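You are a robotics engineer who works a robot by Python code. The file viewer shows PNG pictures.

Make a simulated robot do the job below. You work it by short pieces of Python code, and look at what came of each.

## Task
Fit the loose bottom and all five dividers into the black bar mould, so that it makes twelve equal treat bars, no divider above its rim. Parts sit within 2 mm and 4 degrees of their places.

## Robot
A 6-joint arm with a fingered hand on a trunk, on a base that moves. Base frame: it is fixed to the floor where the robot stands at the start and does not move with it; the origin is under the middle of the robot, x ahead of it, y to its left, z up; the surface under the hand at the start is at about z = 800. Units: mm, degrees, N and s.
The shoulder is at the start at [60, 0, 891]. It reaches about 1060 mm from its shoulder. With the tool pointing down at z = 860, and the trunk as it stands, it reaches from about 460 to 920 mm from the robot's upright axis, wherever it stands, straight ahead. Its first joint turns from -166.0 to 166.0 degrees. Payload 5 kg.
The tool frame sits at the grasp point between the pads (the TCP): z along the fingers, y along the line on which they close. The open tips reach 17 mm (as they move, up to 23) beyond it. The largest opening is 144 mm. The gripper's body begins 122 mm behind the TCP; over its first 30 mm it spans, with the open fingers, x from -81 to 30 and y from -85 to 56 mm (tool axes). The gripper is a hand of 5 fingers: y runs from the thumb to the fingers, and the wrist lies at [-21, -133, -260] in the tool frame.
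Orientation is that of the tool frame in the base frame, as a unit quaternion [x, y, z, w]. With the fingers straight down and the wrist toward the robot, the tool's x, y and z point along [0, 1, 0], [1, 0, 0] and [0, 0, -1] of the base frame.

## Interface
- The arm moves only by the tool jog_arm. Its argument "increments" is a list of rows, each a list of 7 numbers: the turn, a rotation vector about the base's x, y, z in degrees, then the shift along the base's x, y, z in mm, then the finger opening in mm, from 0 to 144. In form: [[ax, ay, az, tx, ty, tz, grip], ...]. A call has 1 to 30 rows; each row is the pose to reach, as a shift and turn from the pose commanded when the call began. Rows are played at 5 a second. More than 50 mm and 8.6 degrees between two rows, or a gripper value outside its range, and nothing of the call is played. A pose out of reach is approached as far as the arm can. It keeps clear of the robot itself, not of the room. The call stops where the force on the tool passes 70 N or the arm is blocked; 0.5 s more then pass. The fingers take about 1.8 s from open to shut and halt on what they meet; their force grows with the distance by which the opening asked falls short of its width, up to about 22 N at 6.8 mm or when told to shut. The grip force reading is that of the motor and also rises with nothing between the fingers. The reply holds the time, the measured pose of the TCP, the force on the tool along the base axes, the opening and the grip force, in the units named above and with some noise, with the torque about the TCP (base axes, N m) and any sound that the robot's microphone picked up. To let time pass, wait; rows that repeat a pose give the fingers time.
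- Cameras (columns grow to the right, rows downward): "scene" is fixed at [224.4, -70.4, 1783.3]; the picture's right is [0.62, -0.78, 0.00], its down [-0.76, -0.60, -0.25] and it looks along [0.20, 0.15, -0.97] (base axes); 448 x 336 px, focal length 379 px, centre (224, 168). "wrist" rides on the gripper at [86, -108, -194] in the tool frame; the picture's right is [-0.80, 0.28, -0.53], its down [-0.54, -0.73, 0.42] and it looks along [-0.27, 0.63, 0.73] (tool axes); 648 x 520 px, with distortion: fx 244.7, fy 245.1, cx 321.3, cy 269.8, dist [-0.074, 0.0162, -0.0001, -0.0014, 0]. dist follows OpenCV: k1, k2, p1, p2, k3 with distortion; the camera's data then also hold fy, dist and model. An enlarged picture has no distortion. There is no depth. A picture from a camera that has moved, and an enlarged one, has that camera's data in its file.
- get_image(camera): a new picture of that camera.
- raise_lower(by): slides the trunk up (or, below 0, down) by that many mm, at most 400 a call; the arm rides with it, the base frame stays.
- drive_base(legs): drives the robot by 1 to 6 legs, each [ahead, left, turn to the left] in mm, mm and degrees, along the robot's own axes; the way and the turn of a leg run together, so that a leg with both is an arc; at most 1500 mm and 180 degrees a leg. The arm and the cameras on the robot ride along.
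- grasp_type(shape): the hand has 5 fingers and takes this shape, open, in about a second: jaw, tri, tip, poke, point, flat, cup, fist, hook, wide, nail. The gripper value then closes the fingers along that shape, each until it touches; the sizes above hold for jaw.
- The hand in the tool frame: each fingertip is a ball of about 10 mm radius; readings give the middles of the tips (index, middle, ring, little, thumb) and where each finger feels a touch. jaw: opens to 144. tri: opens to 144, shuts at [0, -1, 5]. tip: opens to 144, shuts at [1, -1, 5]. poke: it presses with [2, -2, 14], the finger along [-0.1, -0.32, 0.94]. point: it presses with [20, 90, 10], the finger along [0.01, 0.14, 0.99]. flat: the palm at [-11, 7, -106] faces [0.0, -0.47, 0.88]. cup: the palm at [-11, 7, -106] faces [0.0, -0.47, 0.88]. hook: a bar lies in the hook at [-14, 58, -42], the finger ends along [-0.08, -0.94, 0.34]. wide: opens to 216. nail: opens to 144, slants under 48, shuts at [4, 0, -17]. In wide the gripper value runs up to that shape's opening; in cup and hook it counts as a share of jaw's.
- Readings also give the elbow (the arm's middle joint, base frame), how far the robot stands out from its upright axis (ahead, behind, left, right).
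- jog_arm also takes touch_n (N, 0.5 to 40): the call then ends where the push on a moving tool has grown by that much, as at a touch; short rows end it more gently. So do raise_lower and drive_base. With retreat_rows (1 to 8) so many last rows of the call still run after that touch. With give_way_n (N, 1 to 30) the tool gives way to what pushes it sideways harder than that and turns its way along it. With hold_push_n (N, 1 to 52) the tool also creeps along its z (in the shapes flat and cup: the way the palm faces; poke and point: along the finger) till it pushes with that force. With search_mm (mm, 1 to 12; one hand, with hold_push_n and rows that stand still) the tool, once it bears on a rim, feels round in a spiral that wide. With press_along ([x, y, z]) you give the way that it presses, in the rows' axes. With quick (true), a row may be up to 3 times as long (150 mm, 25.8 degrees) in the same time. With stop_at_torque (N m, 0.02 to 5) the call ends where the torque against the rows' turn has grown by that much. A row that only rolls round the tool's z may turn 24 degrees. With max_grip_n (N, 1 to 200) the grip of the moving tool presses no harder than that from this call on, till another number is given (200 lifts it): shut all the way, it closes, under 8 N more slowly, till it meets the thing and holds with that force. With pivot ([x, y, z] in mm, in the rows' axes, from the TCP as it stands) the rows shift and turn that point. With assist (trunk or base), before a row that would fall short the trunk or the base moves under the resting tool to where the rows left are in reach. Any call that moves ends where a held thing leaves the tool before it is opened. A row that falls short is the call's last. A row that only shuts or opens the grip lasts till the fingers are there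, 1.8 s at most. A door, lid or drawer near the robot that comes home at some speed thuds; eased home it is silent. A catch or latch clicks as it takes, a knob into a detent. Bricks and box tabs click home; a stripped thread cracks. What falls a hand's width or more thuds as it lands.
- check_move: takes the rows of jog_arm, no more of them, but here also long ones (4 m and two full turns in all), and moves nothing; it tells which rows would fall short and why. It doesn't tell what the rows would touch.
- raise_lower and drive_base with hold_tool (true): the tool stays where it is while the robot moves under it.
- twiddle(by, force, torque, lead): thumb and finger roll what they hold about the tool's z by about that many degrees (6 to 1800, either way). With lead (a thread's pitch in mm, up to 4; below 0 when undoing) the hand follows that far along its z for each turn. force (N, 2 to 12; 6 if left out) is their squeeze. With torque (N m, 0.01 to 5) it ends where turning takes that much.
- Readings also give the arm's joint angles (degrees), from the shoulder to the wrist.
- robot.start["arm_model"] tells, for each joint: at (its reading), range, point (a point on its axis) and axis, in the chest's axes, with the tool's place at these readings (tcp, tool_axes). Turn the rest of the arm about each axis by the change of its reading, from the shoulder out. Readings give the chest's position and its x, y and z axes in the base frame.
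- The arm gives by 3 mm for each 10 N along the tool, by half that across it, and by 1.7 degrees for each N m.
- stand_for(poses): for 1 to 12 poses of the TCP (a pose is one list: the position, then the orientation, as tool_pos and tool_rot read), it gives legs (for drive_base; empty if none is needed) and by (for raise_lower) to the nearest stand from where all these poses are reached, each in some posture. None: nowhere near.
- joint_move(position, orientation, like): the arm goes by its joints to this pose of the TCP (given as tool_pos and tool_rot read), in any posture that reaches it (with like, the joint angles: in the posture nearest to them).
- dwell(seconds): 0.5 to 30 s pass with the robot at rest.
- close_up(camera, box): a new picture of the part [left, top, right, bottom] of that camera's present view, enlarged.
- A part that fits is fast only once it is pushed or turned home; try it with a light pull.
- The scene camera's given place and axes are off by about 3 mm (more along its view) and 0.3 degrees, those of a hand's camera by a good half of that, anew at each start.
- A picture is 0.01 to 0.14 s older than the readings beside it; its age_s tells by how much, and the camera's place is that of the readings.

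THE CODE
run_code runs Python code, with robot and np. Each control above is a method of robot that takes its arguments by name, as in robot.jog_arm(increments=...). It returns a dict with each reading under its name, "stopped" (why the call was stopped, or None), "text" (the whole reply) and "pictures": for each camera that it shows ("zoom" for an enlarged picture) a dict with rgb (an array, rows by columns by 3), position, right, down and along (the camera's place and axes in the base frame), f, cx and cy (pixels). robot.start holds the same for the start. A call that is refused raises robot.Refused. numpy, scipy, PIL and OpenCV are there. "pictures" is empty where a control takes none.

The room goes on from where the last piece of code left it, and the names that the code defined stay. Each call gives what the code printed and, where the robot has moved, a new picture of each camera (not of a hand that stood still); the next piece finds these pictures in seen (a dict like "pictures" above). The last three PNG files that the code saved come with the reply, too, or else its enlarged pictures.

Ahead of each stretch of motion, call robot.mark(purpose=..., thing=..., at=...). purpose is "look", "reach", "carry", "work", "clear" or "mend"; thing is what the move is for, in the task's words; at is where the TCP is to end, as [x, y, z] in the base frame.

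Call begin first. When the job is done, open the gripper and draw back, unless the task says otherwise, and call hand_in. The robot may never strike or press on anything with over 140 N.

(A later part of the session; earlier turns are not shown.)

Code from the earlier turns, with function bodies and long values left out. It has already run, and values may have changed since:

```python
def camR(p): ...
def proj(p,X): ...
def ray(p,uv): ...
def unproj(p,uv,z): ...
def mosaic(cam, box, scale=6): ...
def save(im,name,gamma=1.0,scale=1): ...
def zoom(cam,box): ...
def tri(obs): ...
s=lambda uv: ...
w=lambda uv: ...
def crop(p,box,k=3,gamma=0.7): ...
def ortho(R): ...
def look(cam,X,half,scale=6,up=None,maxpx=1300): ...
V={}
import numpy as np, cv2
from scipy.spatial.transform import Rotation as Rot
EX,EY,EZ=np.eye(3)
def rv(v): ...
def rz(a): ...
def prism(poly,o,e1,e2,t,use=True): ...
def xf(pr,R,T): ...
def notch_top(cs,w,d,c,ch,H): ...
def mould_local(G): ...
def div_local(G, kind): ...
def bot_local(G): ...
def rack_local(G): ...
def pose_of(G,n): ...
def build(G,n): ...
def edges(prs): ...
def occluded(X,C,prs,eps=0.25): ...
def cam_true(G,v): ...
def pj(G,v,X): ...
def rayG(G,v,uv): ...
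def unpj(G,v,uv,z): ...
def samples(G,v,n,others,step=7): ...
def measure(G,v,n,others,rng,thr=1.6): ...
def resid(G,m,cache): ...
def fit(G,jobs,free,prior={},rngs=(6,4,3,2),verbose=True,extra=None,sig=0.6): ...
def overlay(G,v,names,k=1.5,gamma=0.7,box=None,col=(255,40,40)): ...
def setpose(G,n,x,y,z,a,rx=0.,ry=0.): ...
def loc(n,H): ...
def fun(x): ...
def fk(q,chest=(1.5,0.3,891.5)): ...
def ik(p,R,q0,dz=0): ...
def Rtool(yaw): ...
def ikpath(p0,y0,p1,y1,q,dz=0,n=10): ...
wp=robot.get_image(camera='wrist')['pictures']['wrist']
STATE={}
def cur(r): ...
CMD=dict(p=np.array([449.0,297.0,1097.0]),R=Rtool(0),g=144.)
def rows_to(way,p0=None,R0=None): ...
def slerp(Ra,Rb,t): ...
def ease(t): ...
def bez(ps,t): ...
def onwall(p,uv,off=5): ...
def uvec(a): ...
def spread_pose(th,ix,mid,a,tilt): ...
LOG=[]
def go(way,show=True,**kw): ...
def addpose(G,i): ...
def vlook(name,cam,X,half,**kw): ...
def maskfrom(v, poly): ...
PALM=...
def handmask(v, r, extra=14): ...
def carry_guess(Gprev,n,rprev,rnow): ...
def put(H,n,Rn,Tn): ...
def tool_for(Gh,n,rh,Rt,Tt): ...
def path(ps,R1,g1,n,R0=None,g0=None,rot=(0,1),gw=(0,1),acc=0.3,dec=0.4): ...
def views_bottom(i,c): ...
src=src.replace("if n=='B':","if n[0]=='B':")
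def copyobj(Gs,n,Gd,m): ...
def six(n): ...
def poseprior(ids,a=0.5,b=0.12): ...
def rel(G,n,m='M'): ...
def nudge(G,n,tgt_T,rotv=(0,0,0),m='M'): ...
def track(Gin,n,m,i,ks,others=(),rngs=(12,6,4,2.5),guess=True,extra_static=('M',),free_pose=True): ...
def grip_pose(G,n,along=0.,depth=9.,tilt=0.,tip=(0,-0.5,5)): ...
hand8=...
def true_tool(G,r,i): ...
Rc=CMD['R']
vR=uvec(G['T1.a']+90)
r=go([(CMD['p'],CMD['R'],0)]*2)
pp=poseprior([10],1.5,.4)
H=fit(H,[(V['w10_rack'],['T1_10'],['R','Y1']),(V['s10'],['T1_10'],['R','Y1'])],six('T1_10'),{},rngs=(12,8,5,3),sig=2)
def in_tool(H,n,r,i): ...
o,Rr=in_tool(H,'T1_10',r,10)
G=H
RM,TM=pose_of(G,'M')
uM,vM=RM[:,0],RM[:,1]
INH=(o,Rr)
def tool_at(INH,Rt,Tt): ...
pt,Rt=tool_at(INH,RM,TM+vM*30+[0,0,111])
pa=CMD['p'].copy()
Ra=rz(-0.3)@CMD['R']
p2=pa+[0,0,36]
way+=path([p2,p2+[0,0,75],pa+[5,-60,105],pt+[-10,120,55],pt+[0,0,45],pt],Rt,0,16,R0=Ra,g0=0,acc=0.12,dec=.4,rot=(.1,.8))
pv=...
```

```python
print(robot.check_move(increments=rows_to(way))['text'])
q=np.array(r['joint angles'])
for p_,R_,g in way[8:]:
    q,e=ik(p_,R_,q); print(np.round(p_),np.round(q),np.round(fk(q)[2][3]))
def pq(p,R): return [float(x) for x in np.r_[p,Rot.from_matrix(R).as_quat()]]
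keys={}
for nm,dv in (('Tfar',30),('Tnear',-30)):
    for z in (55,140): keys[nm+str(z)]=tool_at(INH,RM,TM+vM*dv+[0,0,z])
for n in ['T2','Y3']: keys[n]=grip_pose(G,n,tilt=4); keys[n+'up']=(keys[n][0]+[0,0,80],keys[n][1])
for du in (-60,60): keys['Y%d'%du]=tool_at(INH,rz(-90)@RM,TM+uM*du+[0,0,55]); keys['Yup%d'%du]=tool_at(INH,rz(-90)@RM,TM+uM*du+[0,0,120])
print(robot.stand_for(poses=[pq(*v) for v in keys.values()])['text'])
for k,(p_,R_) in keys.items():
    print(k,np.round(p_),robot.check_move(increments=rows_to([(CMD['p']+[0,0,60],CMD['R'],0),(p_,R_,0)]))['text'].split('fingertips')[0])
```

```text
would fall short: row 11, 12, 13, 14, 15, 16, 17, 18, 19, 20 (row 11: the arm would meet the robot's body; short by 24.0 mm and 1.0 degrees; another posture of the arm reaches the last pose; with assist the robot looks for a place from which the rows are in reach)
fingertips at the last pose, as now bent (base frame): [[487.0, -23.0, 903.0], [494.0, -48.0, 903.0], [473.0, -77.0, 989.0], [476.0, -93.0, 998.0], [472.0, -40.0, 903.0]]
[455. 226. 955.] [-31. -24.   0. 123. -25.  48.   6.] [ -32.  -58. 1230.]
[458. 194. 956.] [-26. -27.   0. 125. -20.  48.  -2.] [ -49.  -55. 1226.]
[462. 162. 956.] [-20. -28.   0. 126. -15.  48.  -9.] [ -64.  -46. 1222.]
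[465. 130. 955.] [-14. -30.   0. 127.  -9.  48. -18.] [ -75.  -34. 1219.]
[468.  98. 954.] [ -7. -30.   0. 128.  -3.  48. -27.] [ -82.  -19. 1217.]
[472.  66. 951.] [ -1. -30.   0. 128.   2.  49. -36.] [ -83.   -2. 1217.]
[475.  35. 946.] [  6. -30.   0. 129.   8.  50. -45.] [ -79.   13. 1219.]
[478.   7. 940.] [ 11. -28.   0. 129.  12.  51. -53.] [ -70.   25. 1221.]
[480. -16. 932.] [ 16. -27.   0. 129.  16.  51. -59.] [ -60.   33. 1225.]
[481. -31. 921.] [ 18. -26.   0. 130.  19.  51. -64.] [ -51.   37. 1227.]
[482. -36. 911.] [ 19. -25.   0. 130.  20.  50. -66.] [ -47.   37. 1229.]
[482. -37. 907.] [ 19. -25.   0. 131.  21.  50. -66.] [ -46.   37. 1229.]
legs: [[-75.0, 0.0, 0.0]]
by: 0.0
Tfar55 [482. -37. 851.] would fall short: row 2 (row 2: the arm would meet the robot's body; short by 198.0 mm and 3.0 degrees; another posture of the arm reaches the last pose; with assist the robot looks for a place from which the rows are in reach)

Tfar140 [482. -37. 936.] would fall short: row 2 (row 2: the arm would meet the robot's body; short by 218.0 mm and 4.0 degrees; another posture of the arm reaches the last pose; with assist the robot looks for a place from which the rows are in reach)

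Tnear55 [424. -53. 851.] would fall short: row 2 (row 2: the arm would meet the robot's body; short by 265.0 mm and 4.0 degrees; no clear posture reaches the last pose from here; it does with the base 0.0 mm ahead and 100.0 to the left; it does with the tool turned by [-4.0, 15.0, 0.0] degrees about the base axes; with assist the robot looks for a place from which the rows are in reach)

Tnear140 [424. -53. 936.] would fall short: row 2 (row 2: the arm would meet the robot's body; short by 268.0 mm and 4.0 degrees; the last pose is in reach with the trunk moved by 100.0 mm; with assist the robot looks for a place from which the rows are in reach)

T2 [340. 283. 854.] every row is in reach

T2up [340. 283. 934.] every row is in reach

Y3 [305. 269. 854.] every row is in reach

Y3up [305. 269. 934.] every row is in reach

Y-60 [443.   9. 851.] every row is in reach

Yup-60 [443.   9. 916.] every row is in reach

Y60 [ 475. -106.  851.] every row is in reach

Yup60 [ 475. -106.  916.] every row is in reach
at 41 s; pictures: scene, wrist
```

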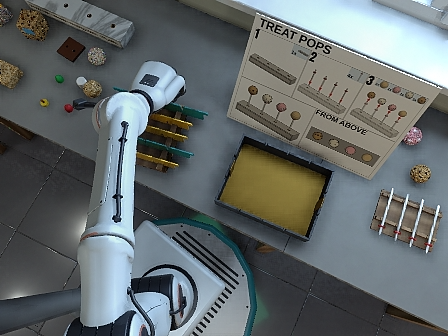

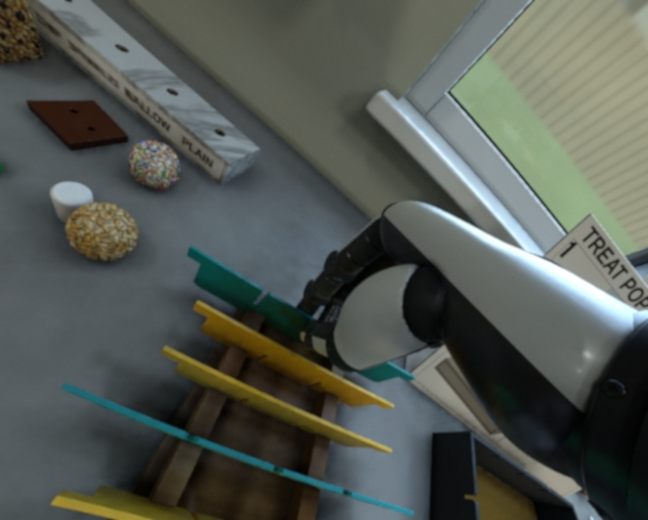

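```python
for k in ['s_mould','s3','s4','s7','s8_mould','s10']: print(k,V[k]['position'],np.round(V[k]['R0'][2],4))
def ik2(p,R,q0,off):
    return ik(np.array(p)-off,R,q0)
tests=dict(keys); 
for dv in (30,-30): tests['pass%d'%dv]=tool_at(INH,RM,TM+vM*dv-uM*125+[0,0,140])
for off in [(0,0,100),(0,0,180),(-80,0,0),(-120,0,0),(-150,0,0),(-100,0,60)]:
    off=np.array(off,float); print('offset',off)
    for k in ['Tfar55','Tnear55','Tnear140','pass-30','T2','Y3','Y-60','Y60']:
        q=np.array(r['joint angles']); p_,R_=tests[k]
        for t in np.linspace(.2,1,5): q,e=ik2(CMD['p']*(1-t)+p_*t,slerp(CMD['R'],R_,t),q,off)
        print('  ',k,np.round(q),'elbow',np.round(fk(q)[2][3]),round(e,1))
im=robot.get_image(camera='scene')['pictures']['scene']
print(unproj(im,[(0,335),(0,200),(200,335),(447,335),(90,335)],0))
```

```text
s_mould [ 224.4  -70.4 1783.3] [ 0.2   0.15 -0.97]
s3 [ 224.4  -70.4 1783.3] [ 0.2   0.15 -0.97]
s4 [ 224.4  -70.4 1783.3] [ 0.2   0.15 -0.97]
s7 [ 224.4  -70.4 1783.3] [ 0.2   0.15 -0.97]
s8_mould [ 224.4  -70.4 1783.3] [ 0.2   0.15 -0.97]
s10 [ 224.4  -70.4 1783.3] [ 0.2   0.15 -0.97]
offset [  0.   0. 100.]
   Tfar55 [ 19. -12.   0. 145.  58.  29. -97.] elbow [  25.   12. 1246.] 0.0
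   Tnear55 [  28.  -21.    0.  152.   53.   36. -101.] elbow [ -21.   42. 1236.] 0.0
   Tnear140 [ 28. -30.   0. 145.  32.  47. -82.] elbow [ -68.   66. 1217.] 0.0
   pass-30 [ -2. -44.   0. 152.   7.  37. -33.] elbow [-157.  -10. 1173.] 0.0
   T2 [-55. -20.   0. 150. -65.  30.  74.] elbow [  13.  -71. 1237.] 0.0
   Y3 [-60. -27.   0. 155. -65.  35.  74.] elbow [   0. -108. 1225.] 0.0
   Y-60 [-26.  -2.   0. 134. -68.  78. 106.] elbow [  86.   11. 1247.] 0.0
   Y60 [ -6.  -2.   0. 135. -72.  64. 100.] elbow [  88.    2. 1247.] 0.0
offset [  0.   0. 180.]
   Tfar55 [  20.    0.    0.  148. -265.   26.  224.] elbow [ 100.  -15. 1245.] 0.0
   Tnear55 [  28.   -7.    0.  155. -273.   31.  223.] elbow [  59.    0. 1248.] 0.0
   Tnear140 [  28.  -22.    0.  152. -110.  -36.   99.] elbow [ -24.   44. 1234.] 0.0
   pass-30 [ -2. -36.   0. 160.  26.  19. -44.] elbow [-117.   -8. 1200.] 0.0
   T2 [ -55.   -6.    0.  154. -104.   25.  118.] elbow [  61.   -2. 1248.] 0.0
   Y3 [-60. -12.   0. 158. -99.  28. 116.] elbow [  45.  -30. 1246.] 0.0
   Y-60 [-26.   9.   0. 137. -70.  67. 121.] elbow [ 145.   40. 1235.] 0.0
   Y60 [ -6.   9.   0. 137. -78.  56. 117.] elbow [ 153.    9. 1235.] 0.0
offset [-80.   0.   0.]
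   Tfar55 [ 15.  -9.   0. 126.  31.  37. -68.] elbow [  45.    3. 1247.] 0.0
   Tnear55 [ 21. -17.   0. 133.  32.  41. -75.] elbow [  -3.   24. 1241.] 0.0
   Tnear140 [ 21. -21.   0. 124.  19.  54. -66.] elbow [ -24.   31. 1236.] 0.0
   pass-30 [ -2. -31.   0. 131.   2.  46. -33.] elbow [ -86.   -5. 1216.] 0.0
   T2 [-43. -20.   0. 134. -38.  35.  33.] elbow [   1.  -57. 1238.] 0.0
   Y3 [-46. -26.   0. 139. -40.  38.  35.] elbow [ -23.  -87. 1226.] 0.0
   Y-60 [-21.   1.   0. 115. -70.  89.  87.] elbow [ 103.   15. 1245.] 0.0
   Y60 [ -5.   2.   0. 115. -69.  76.  81.] elbow [ 111.    4. 1244.] 0.0
offset [-120.    0.    0.]
   Tfar55 [ 14.  -3.   0. 119.  30.  36. -66.] elbow [  83.   -6. 1247.] 0.0
   Tnear55 [ 19. -11.   0. 128.  32.  39. -73.] elbow [  34.    8. 1246.] 0.0
   Tnear140 [ 19. -15.   0. 119.  19.  51. -64.] elbow [  12.   16. 1244.] 0.0
   pass-30 [ -1. -24.   0. 126.   4.  43. -33.] elbow [ -44.   -4. 1232.] 0.0
   T2 [-38. -14.   0. 130. -33.  31.  27.] elbow [  22.  -31. 1244.] 0.0
   Y3 [-40. -21.   0. 135. -35.  34.  29.] elbow [  -6.  -58. 1236.] 0.0
   Y-60 [-19.   7.   0. 109. -70.  89.  85.] elbow [ 137.   26. 1238.] 0.0
   Y60 [ -5.   8.   0. 107. -69.  77.  79.] elbow [ 148.    6. 1237.] 0.0
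offset [-150.    0.    0.]
   Tfar55 [ 13.   2.   0. 114.  29.  36. -64.] elbow [ 110.  -12. 1244.] 0.0
   Tnear55 [ 17.  -6.   0. 123.  32.  38. -71.] elbow [  61.   -1. 1248.] 0.0
   Tnear140 [ 17. -10.   0. 114.  19.  50. -62.] elbow [  39.    6. 1247.] 0.0
   pass-30 [ -1. -18.   0. 122.   5.  42. -33.] elbow [ -13.   -3. 1240.] 0.0
   T2 [-35. -10.   0. 126. -29.  30.  22.] elbow [  41.  -15. 1247.] 0.0
   Y3 [-37. -16.   0. 131. -31.  31.  24.] elbow [  11.  -39. 1242.] 0.0
   Y-60 [-18.  11.   0. 103. -70.  89.  84.] elbow [ 162.   32. 1231.] 0.0
   Y60 [ -5.  12.   0. 102. -68.  78.  78.] elbow [ 175.    8. 1229.] 0.0
offset [-100.    0.   60.]
   Tfar55 [ 15.  -1.   0. 127.  45.  29. -79.] elbow [  92.   -9. 1246.] 0.0
   Tnear55 [ 20.  -9.   0. 135.  46.  32. -86.] elbow [  44.    5. 1247.] 0.0
   Tnear140 [ 20. -16.   0. 128.  27.  44. -71.] elbow [   7.   18. 1243.] 0.0
   pass-30 [ -1. -25.   0. 135.  10.  34. -35.] elbow [ -53.   -4. 1229.] 0.0
   T2 [-40. -12.   0. 137. -44.  23.  46.] elbow [  33.  -25. 1246.] 0.0
   Y3 [-43. -19.   0. 142. -46.  26.  48.] elbow [   5.  -53. 1239.] 0.0
   Y-60 [-20.   8.   0. 116. -69.  81.  95.] elbow [ 144.   30. 1237.] 0.0
   Y60 [ -5.   9.   0. 115. -70.  70.  89.] elbow [ 154.    7. 1235.] 0.0
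[[ -610.54   515.19     0.  ]
 [ -198.03   953.23     0.  ]
 [  -69.64  -169.31     0.  ]
 [  598.37 -1014.68     0.  ]
 [ -367.14   207.16     0.  ]]
at 41 s; pictures: none, as the robot has not moved
```

```python
def basecam(v): return dict(position=v['position'],right=v['R0'][0],down=v['R0'][1],along=v['R0'][2],f=244.7,fy=245.1,cx=321.3,cy=269.8,dist=wp['dist'])
print('grey cabinet foot',unproj(basecam(V['w1_bot']),[(535,465),(541,518)],0))
print('grey cabinet foot',unproj(basecam(V['w3_a']),[(521,458),(530,518)],0))
print('wood cabinet foot',unproj(basecam(V['w7_a']),[(478,405),(488,495)],0))
print('floor seen',unproj(basecam(V['w7_a']),[(440,400),(470,480)],0))
```

```text
grey cabinet foot [[-1064.01  -222.96     0.  ]
 [-1076.15    14.47     0.  ]]
grey cabinet foot [[-1056.38  -229.6      0.  ]
 [-1101.92    36.21     0.  ]]
wood cabinet foot [[ -969.23  -907.01     0.  ]
 [-1084.42  -443.82     0.  ]]
floor seen [[-637.11 -740.87    0.  ]
 [-937.98 -448.48    0.  ]]
at 41 s; pictures: none, as the robot has not moved
```

```python
way1=[(pa+[0,0,dz],Ra,0) for dz in (3,10,21,36)]
way1+=path([p2,p2+[0,0,50],pa+[6,-45,92]],Ra,0,4,R0=Ra,g0=0,acc=0.05,dec=.5)
r=go(way1)
r=robot.drive_base(legs=[[-150,0,0]],hold_tool=True); print(r['text']); cur(r); LOG.append(r)
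```

```text
clock: 43.1
tool_pos: [449.5, 284.5, 948.0]
tool_rot: [0.568, 0.822, 0.029, 0.02]
ft_force: [0.2, 0.1, 0.4]
torque: [-0.01, 0.0, 0.02]
finger_gap: 0.0
gripper_force: 22.1
shape: tri
fingertips: [[11.6, 7.4, 6.1], [-10.8, 7.9, 4.8], [-34.6, -8.4, -92.9], [-52.5, -8.2, -99.8], [0.2, -10.2, 4.1]]
touch: [[11.5, 0.1, 4.8], [-11.6, 0.8, 4.6], -, -, [0.8, -1.1, 3.3]]
joint angles: [-39.3, -19.2, 0.0, 120.1, -30.9, 47.9, 15.8]
elbow: [-1.0, -48.6, 1236.8]
joints allow a turn about the tool's z of: [140.0, -130.0]
trunk travel left (down, up): [-300.0, 290.0]
robot x, y, heading: [1.9, 2.3, 0.4]
stands out: [518.0, 319.0, 334.0, 319.0]
chest position: [0.1, -0.2, 889.1]
chest axes: [[1.0, 0.0001, -0.0002], [-0.0001, 1.0, -0.0008], [0.0002, 0.0008, 1.0]]
stopped: None | pos err [-0.47 -1.24  1.  ] rot err [ 0.33 -0.35 -0.27]
clock: 46.7
tool_pos: [451.6, 284.2, 946.8]
tool_rot: [0.569, 0.822, 0.027, 0.02]
ft_force: [0.4, 0.1, -0.6]
torque: [-0.04, 0.02, -0.05]
finger_gap: 0.0
gripper_force: 21.7
shape: tri
fingertips: [[11.8, 8.1, 5.7], [-11.0, 9.3, 5.1], [-35.5, -5.4, -92.4], [-52.5, -8.2, -99.8], [0.2, -10.2, 4.1]]
touch: [[13.3, 1.4, 4.8], [-11.2, 0.4, 3.9], -, -, [0.8, -2.3, 4.2]]
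joint angles: [-27.4, 1.4, 0.0, 100.3, -18.5, 44.0, -0.8]
elbow: [-45.7, 21.3, 1242.9]
trunk travel left (down, up): [-300.0, 290.0]
robot x, y, heading: [-153.5, -4.0, 0.1]
stands out: [668.0, 319.0, 335.0, 319.0]
chest position: [-148.6, 1.9, 891.0]
chest axes: [[1.0, -0.0001, -0.0008], [0.0001, 1.0, -0.001], [0.0008, 0.001, 1.0]]
at 47 s; pictures: scene, wrist
```

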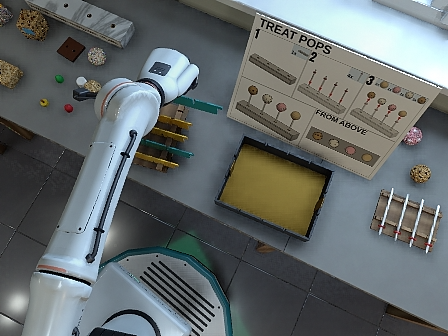

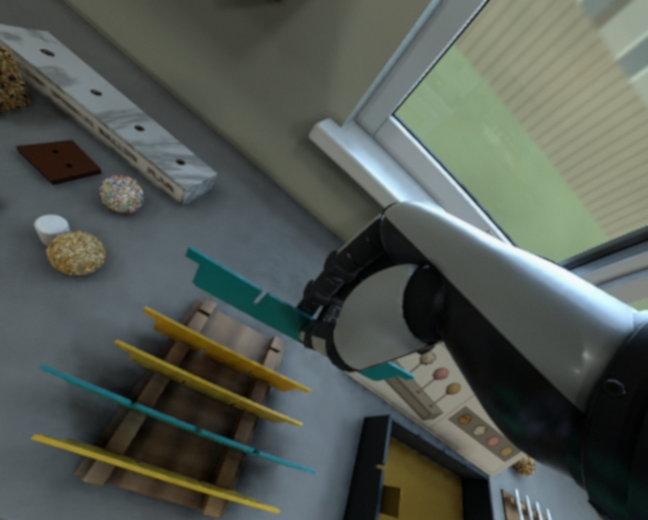

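```python
POSE=11; p,R=cur(r); CMD.update(p=p.copy(),R=R.copy())
HANDSHUT=[PALM,[(295,305),(310,272),(335,243),(385,210),(400,270),(340,330),(296,335)],[(296,330),(335,320),(345,295),(400,262),(445,345),(400,362),(350,378),(300,352)]]
def autoblack(v):
    m=(v['rgb'].max(2)==0).astype(np.uint8); m=cv2.dilate(cv2.morphologyEx(m,cv2.MORPH_OPEN,np.ones((7,7),np.uint8)),np.ones((15,15),np.uint8))
    return [c[:,0] for c in cv2.findContours(m,cv2.RETR_EXTERNAL,cv2.CHAIN_APPROX_SIMPLE)[0] if len(c)>2]
def wlook(name,X,half,hand=HANDSHUT,**kw):
    v=vlook(name,'wrist',X,half,**kw); v['mask']=[maskfrom(v,pl) for pl in hand]+autoblack(v); return v
def held_views(i,n,Tn,Rn):
    u=Rn[:,0]; h=132 if n[0]=='T' else 102
    wlook('w%d_l'%i,Tn-u*(h/2+8)-[0,0,30],(h/2+20,60),up=Rn[:,1]*.3+EZ); wlook('w%d_r'%i,Tn+u*(h-35)-[0,0,30],(50,45),up=EZ)
    vlook('s%d'%i,'scene',Tn-[0,0,30],(h+25,h+15)); V['s%d'%i]['mask']=[]
    return ['w%d_l'%i,'w%d_r'%i,'s%d'%i]
H=dict(G); addpose(H,11); wlook('w11_rack',[360,290,845],(150,110),up=[1,0.4,0.3])
pp=poseprior([11],4,.5); H=fit(H,[(V['w11_rack'],['Y1','Y2','T2','Y3'],['R'])],list(pp),pp,rngs=(30,20,12,8,5,3),sig=2)
pt_,Rt_=true_tool(H,r,11); put(H,'T1_11',Rt_@INH[1],pt_+Rt_@INH[0]); Rn,Tn=pose_of(H,'T1_11')
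ks=held_views(11,'T1',Tn,Rn)
H=fit(H,[(V[k],['T1_11'],[]) for k in ks],six('T1_11'),{},rngs=(12,8,5,3),sig=2)
print(pt_-p,in_tool(H,'T1_11',r,11))
save(overlay(H,V['w11_rack'],['Y1','Y2','T2','Y3','R'],k=1),'a.png'); save(overlay(H,V[ks[0]],['T1_11'],k=1),'b.png'); save(overlay(H,V[ks[2]],['T1_11'],k=1.5),'c.png')
```

```text
w/Y1 383/392 med 0.29 | w/Y2 378/389 med 0.20 | w/T2 485/550 med 0.22 | w/Y3 401/414 med 0.23
p11.x=0.18(0.42), p11.y=-0.55(0.67), p11.z=-0.55(0.24), p11.rx=-0.01(0.12), p11.ry=0.10(0.08), p11.rz=0.02(0.02)
w/T1_11 339/356 med 0.26 | s/T1_11 239/322 med 0.40
T1_11.x=453.43(0.24), T1_11.y=280.59(0.10), T1_11.z=150.77(0.47), T1_11.a=-68.20(0.11), T1_11.rx=-1.28(0.18), T1_11.ry=-0.25(0.22)
[-0.14 -0.54 -0.8 ] (array([-3.57,  1.13, -5.44]), array([[-1.  ,  0.02,  0.  ],
       [ 0.02,  1.  ,  0.09],
       [-0.  ,  0.09, -1.  ]]))
at 47 s; pictures: a.png, b.png, c.png
```

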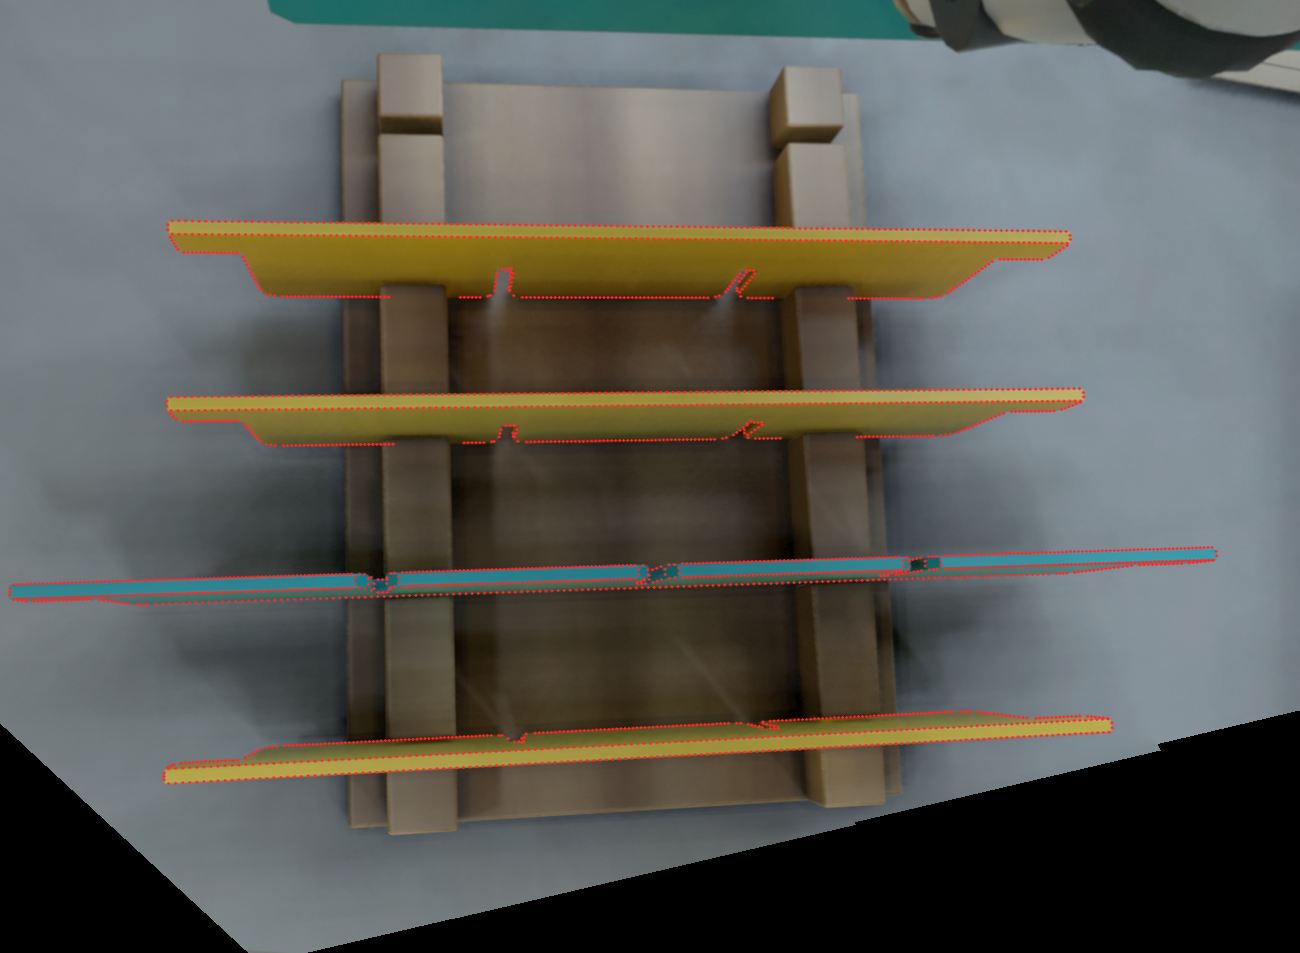

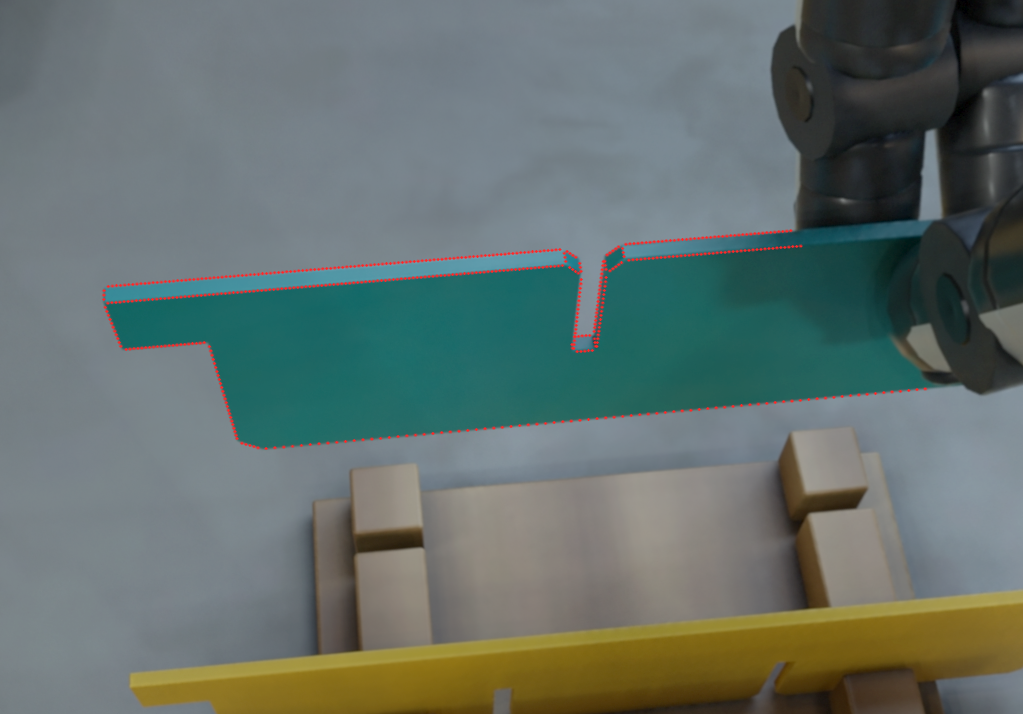

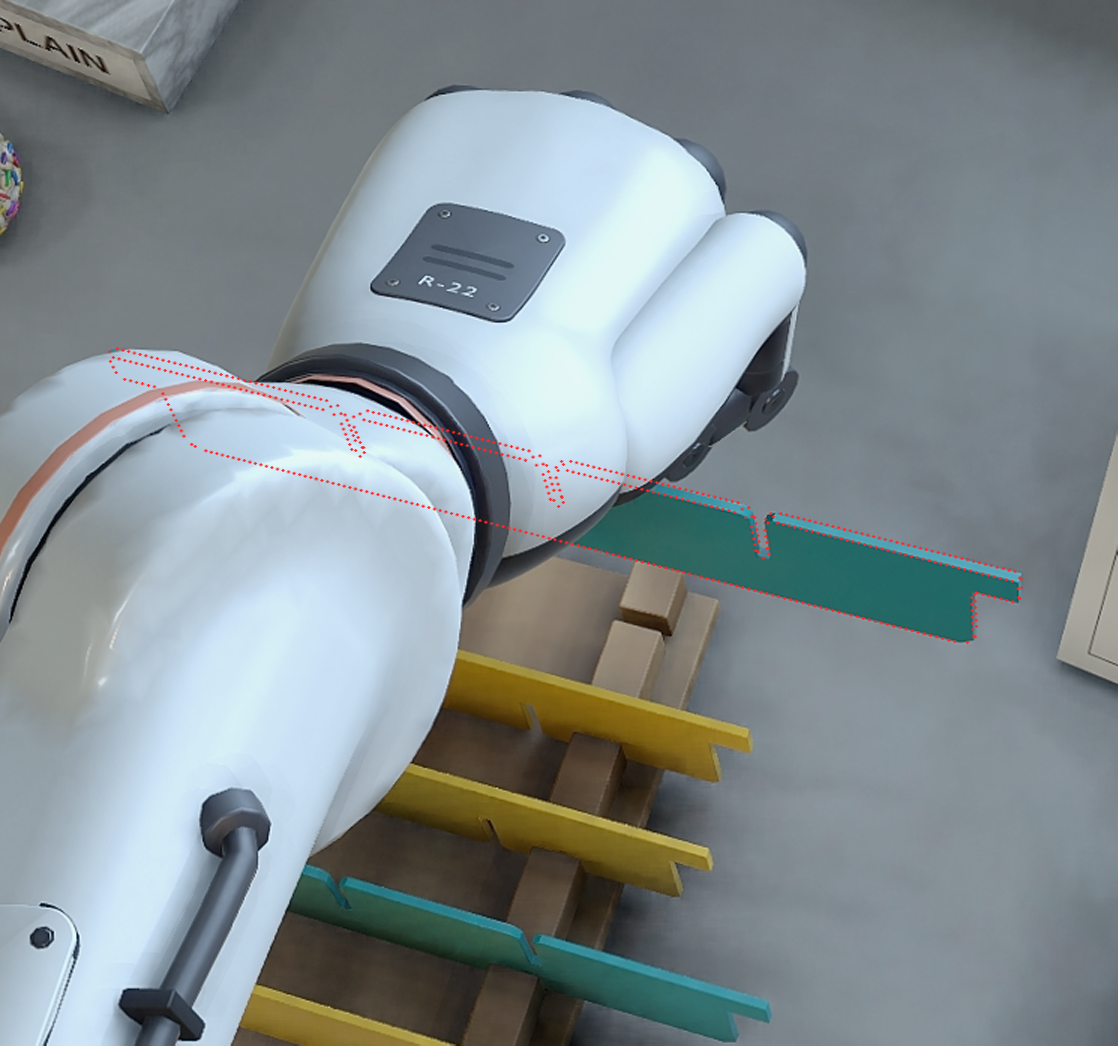

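```python
src=src.replace("    ok&=~near\n","""    ok&=~near
    if n[0] in 'TY':
        if '_h' not in v: v['_h']=cv2.cvtColor(cv2.GaussianBlur(v['rgb'],(0,0),1.0),cv2.COLOR_RGB2HSV).astype(float)
        good=np.zeros(len(uv),bool)
        for sg in (-3,3):
            z=np.round(uv+nr*(off+sg)[:,None]).astype(int); z=np.clip(z,0,np.array(v['rgb'].shape[1::-1])-1); hs=v['_h'][z[:,1],z[:,0]]
            good|=((hs[:,0]>62)&(hs[:,0]<101)&(hs[:,1]>95)) if n[0]=='T' else ((hs[:,0]>17)&(hs[:,0]<42)&(hs[:,1]>95))
        ok&=good
"""); exec(src)
G=H; INH=in_tool(G,'T1_11',r,11)
pt,Rt=tool_at(INH,RM,TM+vM*30+[0,0,110.5]); pa=CMD['p'].copy()
way=path([pa,pa+[5,-70,10],pt+[-10,110,52],pt+[0,0,45],pt],Rt,0,13,acc=0.25,dec=.45,rot=(0,.8))
t=robot.check_move(increments=rows_to(way))['text']; print(t[:150])
if t.startswith('every'): r=go(way+[way[-1]])
```

```text
every row is in reach
fingertips at the last pose, as now bent (base frame): [[486.0, -24.0, 901.0], [493.0, -47.0, 902.0], [476.0, -76.0, 999.0], [47
clock: 50.3
tool_pos: [481.0, -37.2, 907.4]
tool_rot: [0.611, 0.791, 0.038, 0.025]
ft_force: [0.8, 0.6, 0.1]
torque: [-0.06, -0.01, 0.03]
finger_gap: 0.0
gripper_force: 21.5
shape: tri
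fingertips: [[11.8, 8.1, 5.7], [-11.0, 9.3, 5.1], [-35.5, -5.4, -92.4], [-52.5, -8.2, -99.8], [0.2, -10.2, 4.1]]
touch: [[13.4, 1.2, 5.8], [-11.2, 0.7, 4.1], -, -, [1.1, -2.8, 4.4]]
joint angles: [13.1, -1.0, 0.0, 109.1, 19.9, 43.7, -58.2]
elbow: [-53.4, -11.4, 1243.2]
joints allow a turn about the tool's z of: [10.0, -90.0]
trunk travel left (down, up): [-300.0, 290.0]
robot x, y, heading: [-153.4, -4.0, 0.1]
stands out: [697.0, 319.0, 319.0, 319.0]
chest position: [-149.3, 0.0, 890.6]
chest axes: [[1.0, -0.0001, -0.0008], [0.0001, 1.0, -0.0002], [0.0008, 0.0002, 1.0]]
stopped: None | pos err [-0.59  1.38  1.67] rot err [ 0.25 -0.11  0.36]
at 50 s; pictures: scene, wrist
```

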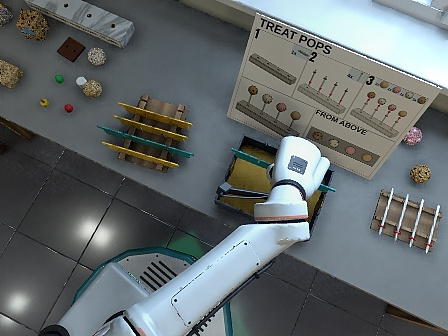

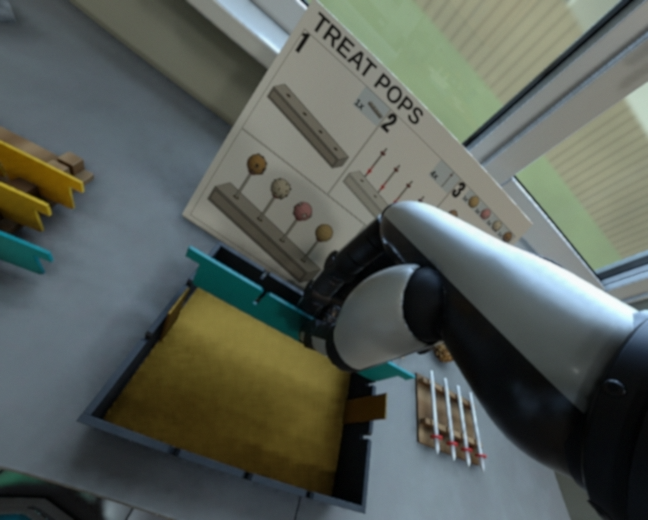

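```python
POSE=12; p,R=cur(r)
def hover_measure(Gin,i,n,INH,statics,rngs=(20,12,8,5,3),show=True):
    p,R=cur(STATE['r']); m='%s_%d'%(n,i); H=dict(Gin); addpose(H,i); Rm,Tm=pose_of(H,'M')
    put(H,m,R@INH[1],p+R@INH[0]); Rn,Tn=pose_of(H,m); h=132 if n[0]=='T' else 102
    c=Tn.copy(); c[2]=(Tn[2]-25+Tm[2]+50)/2; side=R[:,0]
    wlook('w%d_l'%i,c+side*(h*.55),(h*.55+25,85),up=EZ+R[:,1]*.3); wlook('w%d_r'%i,c-side*(h*.55)-R[:,1]*25,(85,85),up=EZ+R[:,1]*.3)
    vlook('s%d'%i,'scene',Tm+[0,0,50],(175,150)); V['s%d'%i]['mask']=[]
    ks=['w%d_l'%i,'w%d_r'%i,'s%d'%i]; pp=poseprior([i],1.0,.2)
    H=fit(H,[(V[k],['M']+[s_ for s_ in statics if s_[0]!='B'],[m]+[s_ for s_ in statics if s_[0]=='B']) for k in ks[:2]],list(pp),pp,rngs=(12,8,5,3),sig=2,verbose=False)
    pt_,Rt_=true_tool(H,STATE['r'],i); put(H,m,Rt_@INH[1],pt_+Rt_@INH[0])
    H=fit(H,[(V[k],[m],['M']+statics) for k in ks],six(m),{},rngs=rngs,sig=2,verbose=False)
    H=fit(H,[(V[k],[m,'M']+[s_ for s_ in statics if s_[0]!='B'],[s_ for s_ in statics if s_[0]=='B']) for k in ks],six(m)+list(pp),pp,rngs=(3,2.5),sig=2)
    report(H,m)
    if show:
        for k,f in zip(ks,'abc'): save(overlay(H,V[k],[m,'M']+statics,k=1 if k[0]=='w' else 1.5,gamma=.6),f+'.png')
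    return H,m
def report(H,m):
    Rm,Tm=pose_of(H,'M'); Rn,Tn=pose_of(H,m); Rr=Rm.T@Rn; T=Rm.T@(Tn-Tm)
    k=np.round(np.degrees(np.arctan2(Rr[1,0],Rr[0,0]))/90)*90
    print(m,'top centre (u,v,z)',T,'turn about (u,v,z)',np.degrees(Rot.from_matrix(Rr@rz(-k)).as_rotvec()))
    B=H[m[0]+'B']/2
    for nm,x in (('low corner -',[-B,0,-H['dH']]),('low corner +',[B,0,-H['dH']]),('ear -',[-B-4,0,-H['de']]),('ear +',[B+4,0,-H['de']])): print('   ',nm,Rr@x+T)
G12,m=hover_measure(G,12,'T1',INH,['B7'])
```

```text
w/T1_12 349/357 med 0.12 | w/M 392/428 med 0.38 | w/T1_12 9/12 med 0.16 | w/M 138/148 med 0.23 | s/T1_12 165/319 med 0.31 | s/M 647/913 med 0.28
T1_12.x=482.76(0.25), T1_12.y=-42.37(0.14), T1_12.z=111.11(0.46), T1_12.a=-74.29(0.10), T1_12.rx=-0.08(0.15), T1_12.ry=0.10(0.23), p12.x=0.62(0.33), p12.y=-1.17(0.39), p12.z=-0.36(0.28), p12.rx=-0.02(0.07), p12.ry=0.16(0.08), p12.rz=-0.01(0.04)
T1_12 top centre (u,v,z) [  0.37  29.55 111.11] turn about (u,v,z) [-0.08  0.1   0.26]
    low corner - [-119.05   28.94   61.93]
    low corner + [119.63  30.01  61.51]
    ear - [-122.99   28.98   98.32]
    ear + [123.69  30.08  97.89]
at 50 s; pictures: a.png, b.png, c.png
```

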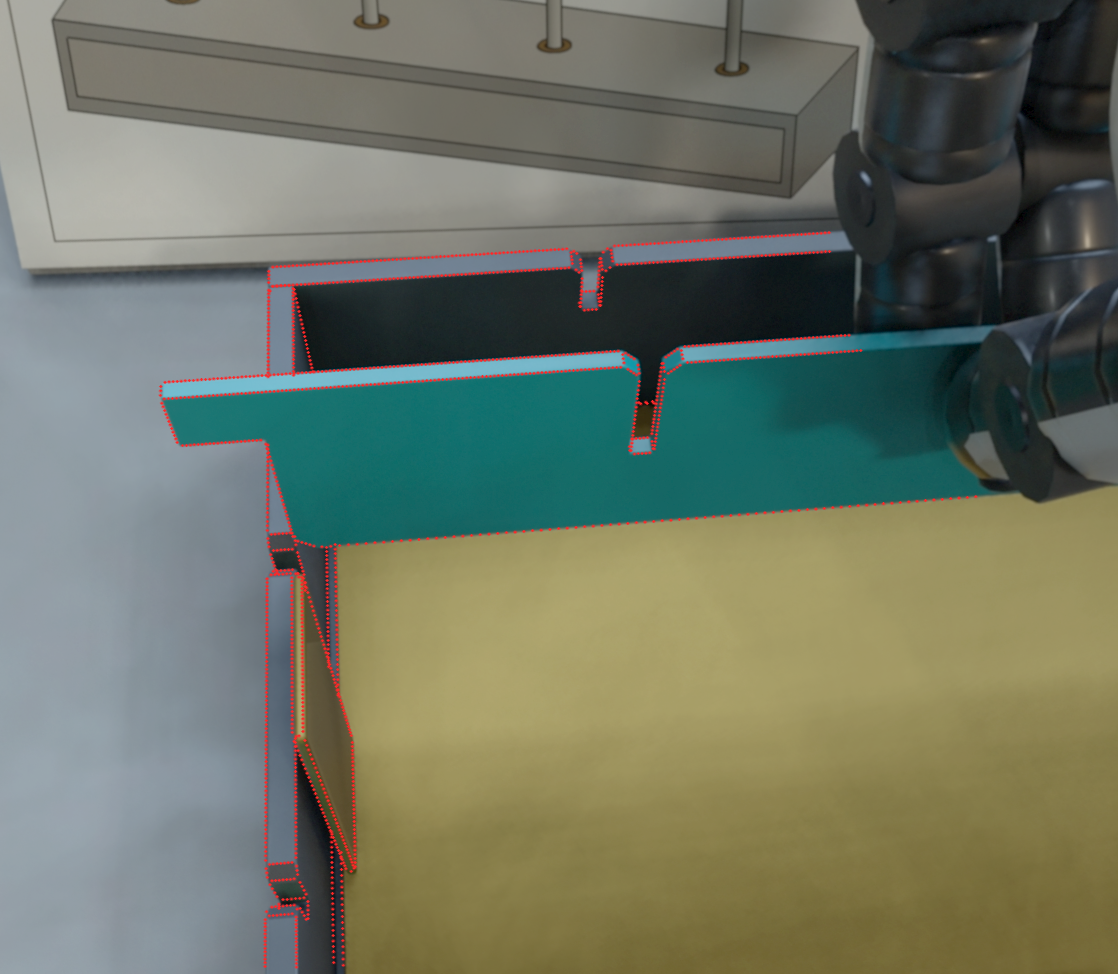

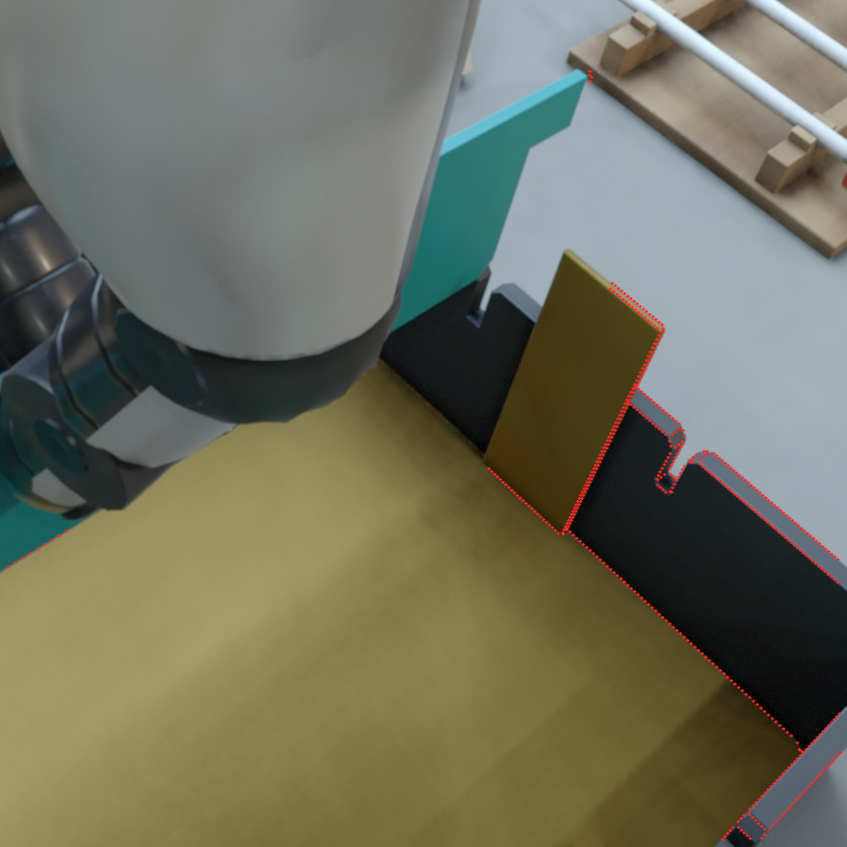

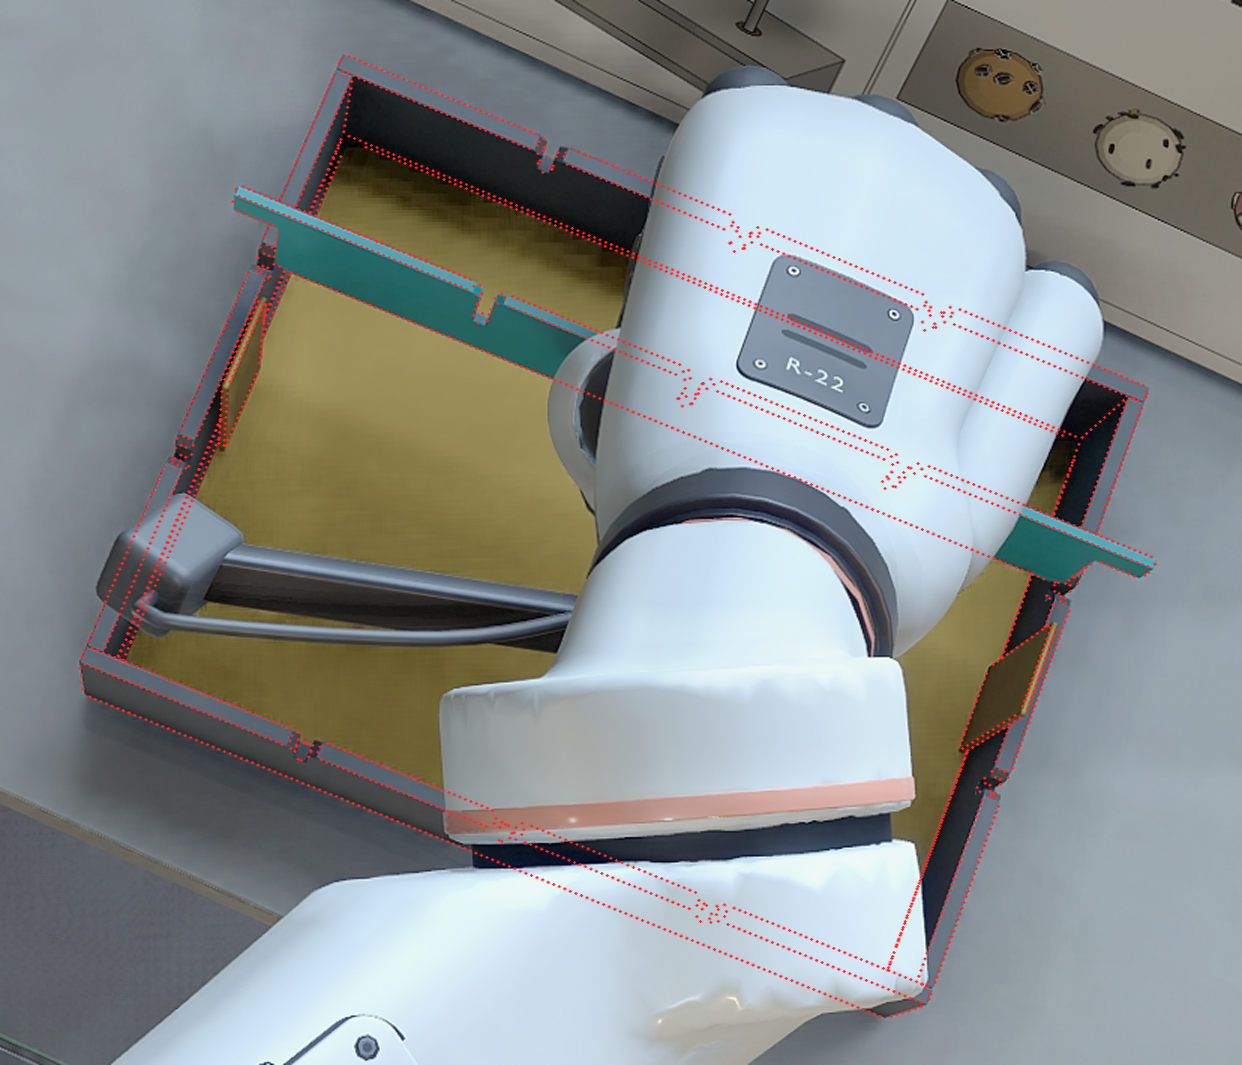

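```python
PALM2=[(378,207),(400,197),(432,202),(480,226),(560,266),(625,296),(648,290),(648,520),(596,520),(580,485),(520,455),(478,408),(445,350),(400,330),(378,240)]
HANDSHUT[0]=PALM2
for k in ['w12_l','w12_r']: V[k]['mask']=[maskfrom(V[k],pl) for pl in HANDSHUT]+autoblack(V[k])
pp=poseprior([12],1.0,.2); ks=['w12_l','w12_r','s12']
G12=fit(G12,[(V[k],[m,'M'],['B7']) for k in ks],six(m)+list(pp),pp,rngs=(8,5,3,2.5),sig=2); report(G12,m)
def insert_way(H,m,tgt,k=0,steps=(4,9,14,19,24,29,34,39,43,47,51,54,56.5),gain=1.0):
    Rm,Tm=pose_of(H,'M'); Rn,Tn=pose_of(H,m)
    e=np.degrees(Rot.from_matrix(Rm@rz(k)@Rn.T).as_rotvec())*gain; dR=rv(e); z0=Tn[2]-Tm[2]
    T1_=Tm+Rm@np.array([tgt[0],tgt[1],z0]); T1_=Tn+(T1_-Tn)*gain
    p1=T1_+dR@(CMD['p']-Tn); R1=dR@CMD['R']; tot=z0-tgt[2]
    return [(p1-[0,0,s_*tot/steps[-1]],R1,0) for s_ in steps]
way=insert_way(G12,m,(0,30,53.8))
r=go(way,touch_n=5)
```

```text
w/T1_12 350/358 med 0.12 | w/M 391/426 med 0.44 | w/T1_12 96/96 med 0.30 | w/M 176/193 med 0.32 | s/T1_12 164/319 med 0.69 | s/M 647/913 med 0.28
T1_12.x=483.32(0.15), T1_12.y=-42.28(0.13), T1_12.z=110.15(0.23), T1_12.a=-74.08(0.06), T1_12.rx=-0.10(0.16), T1_12.ry=0.42(0.12), p12.x=0.41(0.31), p12.y=-0.88(0.37), p12.z=-0.59(0.26), p12.rx=-0.07(0.07), p12.ry=0.10(0.08), p12.rz=-0.03(0.03)
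T1_12 top centre (u,v,z) [  0.43  30.11 110.15] turn about (u,v,z) [-0.11  0.42  0.47]
    low corner - [-119.26   29.04   61.63]
    low corner + [119.41  30.99  59.89]
    ear - [-123.     29.08   98.04]
    ear + [123.67  31.09  96.25]
clock: 52.6
tool_pos: [480.5, -35.8, 874.2]
tool_rot: [0.613, 0.789, 0.034, 0.031]
ft_force: [-2.4, 2.5, 0.7]
torque: [-0.1, -0.04, 0.04]
finger_gap: 0.0
gripper_force: 21.5
shape: tri
fingertips: [[11.8, 8.1, 5.7], [-12.0, 9.0, 4.4], [-35.5, -5.4, -92.4], [-52.5, -8.2, -99.8], [0.8, -9.6, 4.5]]
touch: [[13.7, 0.7, 6.5], [-11.8, 2.2, 5.1], -, -, [1.1, -1.8, 4.8]]
joint angles: [12.6, 0.0, 0.0, 112.9, 24.1, 37.9, -59.9]
elbow: [-46.2, -7.2, 1244.0]
joints allow a turn about the tool's z of: [10.0, -100.0]
trunk travel left (down, up): [-300.0, 290.0]
robot x, y, heading: [-153.4, -3.9, 0.1]
stands out: [696.0, 319.0, 319.0, 319.0]
chest position: [-149.4, 0.2, 890.5]
chest axes: [[1.0, -0.0001, -0.0006], [0.0001, 1.0, -0.0004], [0.0006, 0.0004, 1.0]]
stopped in row 9: the force on the tool changed by as much as was asked; the commanded pose now lies on the row's line, as far along as the tool got
stopped: stopped in row 9: the force on the tool changed by as much as was asked; the commanded pose now lies on the row's line, as far along as the tool got | pos err [-0.92  2.41 24.85] rot err [-0.14 -0.15  0.47]
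at 53 s; pictures: scene, wrist
```

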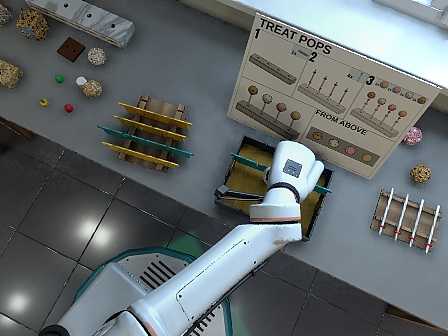

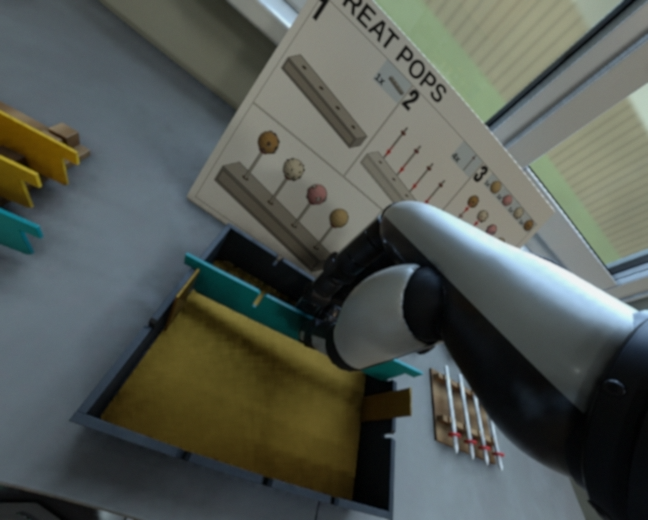

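```python
POSE=13; INH12=in_tool(G12,'T1_12',LOG[-2],12)
G13,m=hover_measure(G12,13,'T1',INH12,['B7'],rngs=(40,30,20,12,8,5,3))
print(INH12,in_tool(G13,m,r,13))
```

```text
w/T1_13 323/346 med 0.15 | w/M 499/558 med 0.49 | w/T1_13 99/99 med 0.30 | w/M 164/201 med 0.41 | s/T1_13 155/308 med 0.21 | s/M 643/919 med 0.30
T1_13.x=483.33(0.12), T1_13.y=-39.23(0.11), T1_13.z=76.07(0.21), T1_13.a=-74.58(0.06), T1_13.rx=-1.16(0.15), T1_13.ry=-5.63(0.12), p13.x=0.95(0.31), p13.y=-0.65(0.31), p13.z=0.03(0.28), p13.rx=-0.17(0.06), p13.ry=0.10(0.09), p13.rz=-0.11(0.04)
T1_13 top centre (u,v,z) [-2.5  30.93 76.07] turn about (u,v,z) [-1.16 -5.63 -0.04]
    low corner - [-116.42   29.89   15.21]
    low corner + [121.12  29.97  38.65]
    ear - [-123.97   30.62   51.03]
    ear + [121.52  30.7   75.25]
(array([-4.32,  1.57, -4.17]), array([[-1.  ,  0.02, -0.  ],
       [ 0.02,  1.  ,  0.09],
       [ 0.  ,  0.09, -1.  ]])) (array([-2.51,  1.96, -2.48]), array([[-1.  ,  0.02,  0.09],
       [ 0.03,  0.99,  0.11],
       [-0.09,  0.11, -0.99]]))
at 53 s; pictures: a.png, b.png, c.png
```

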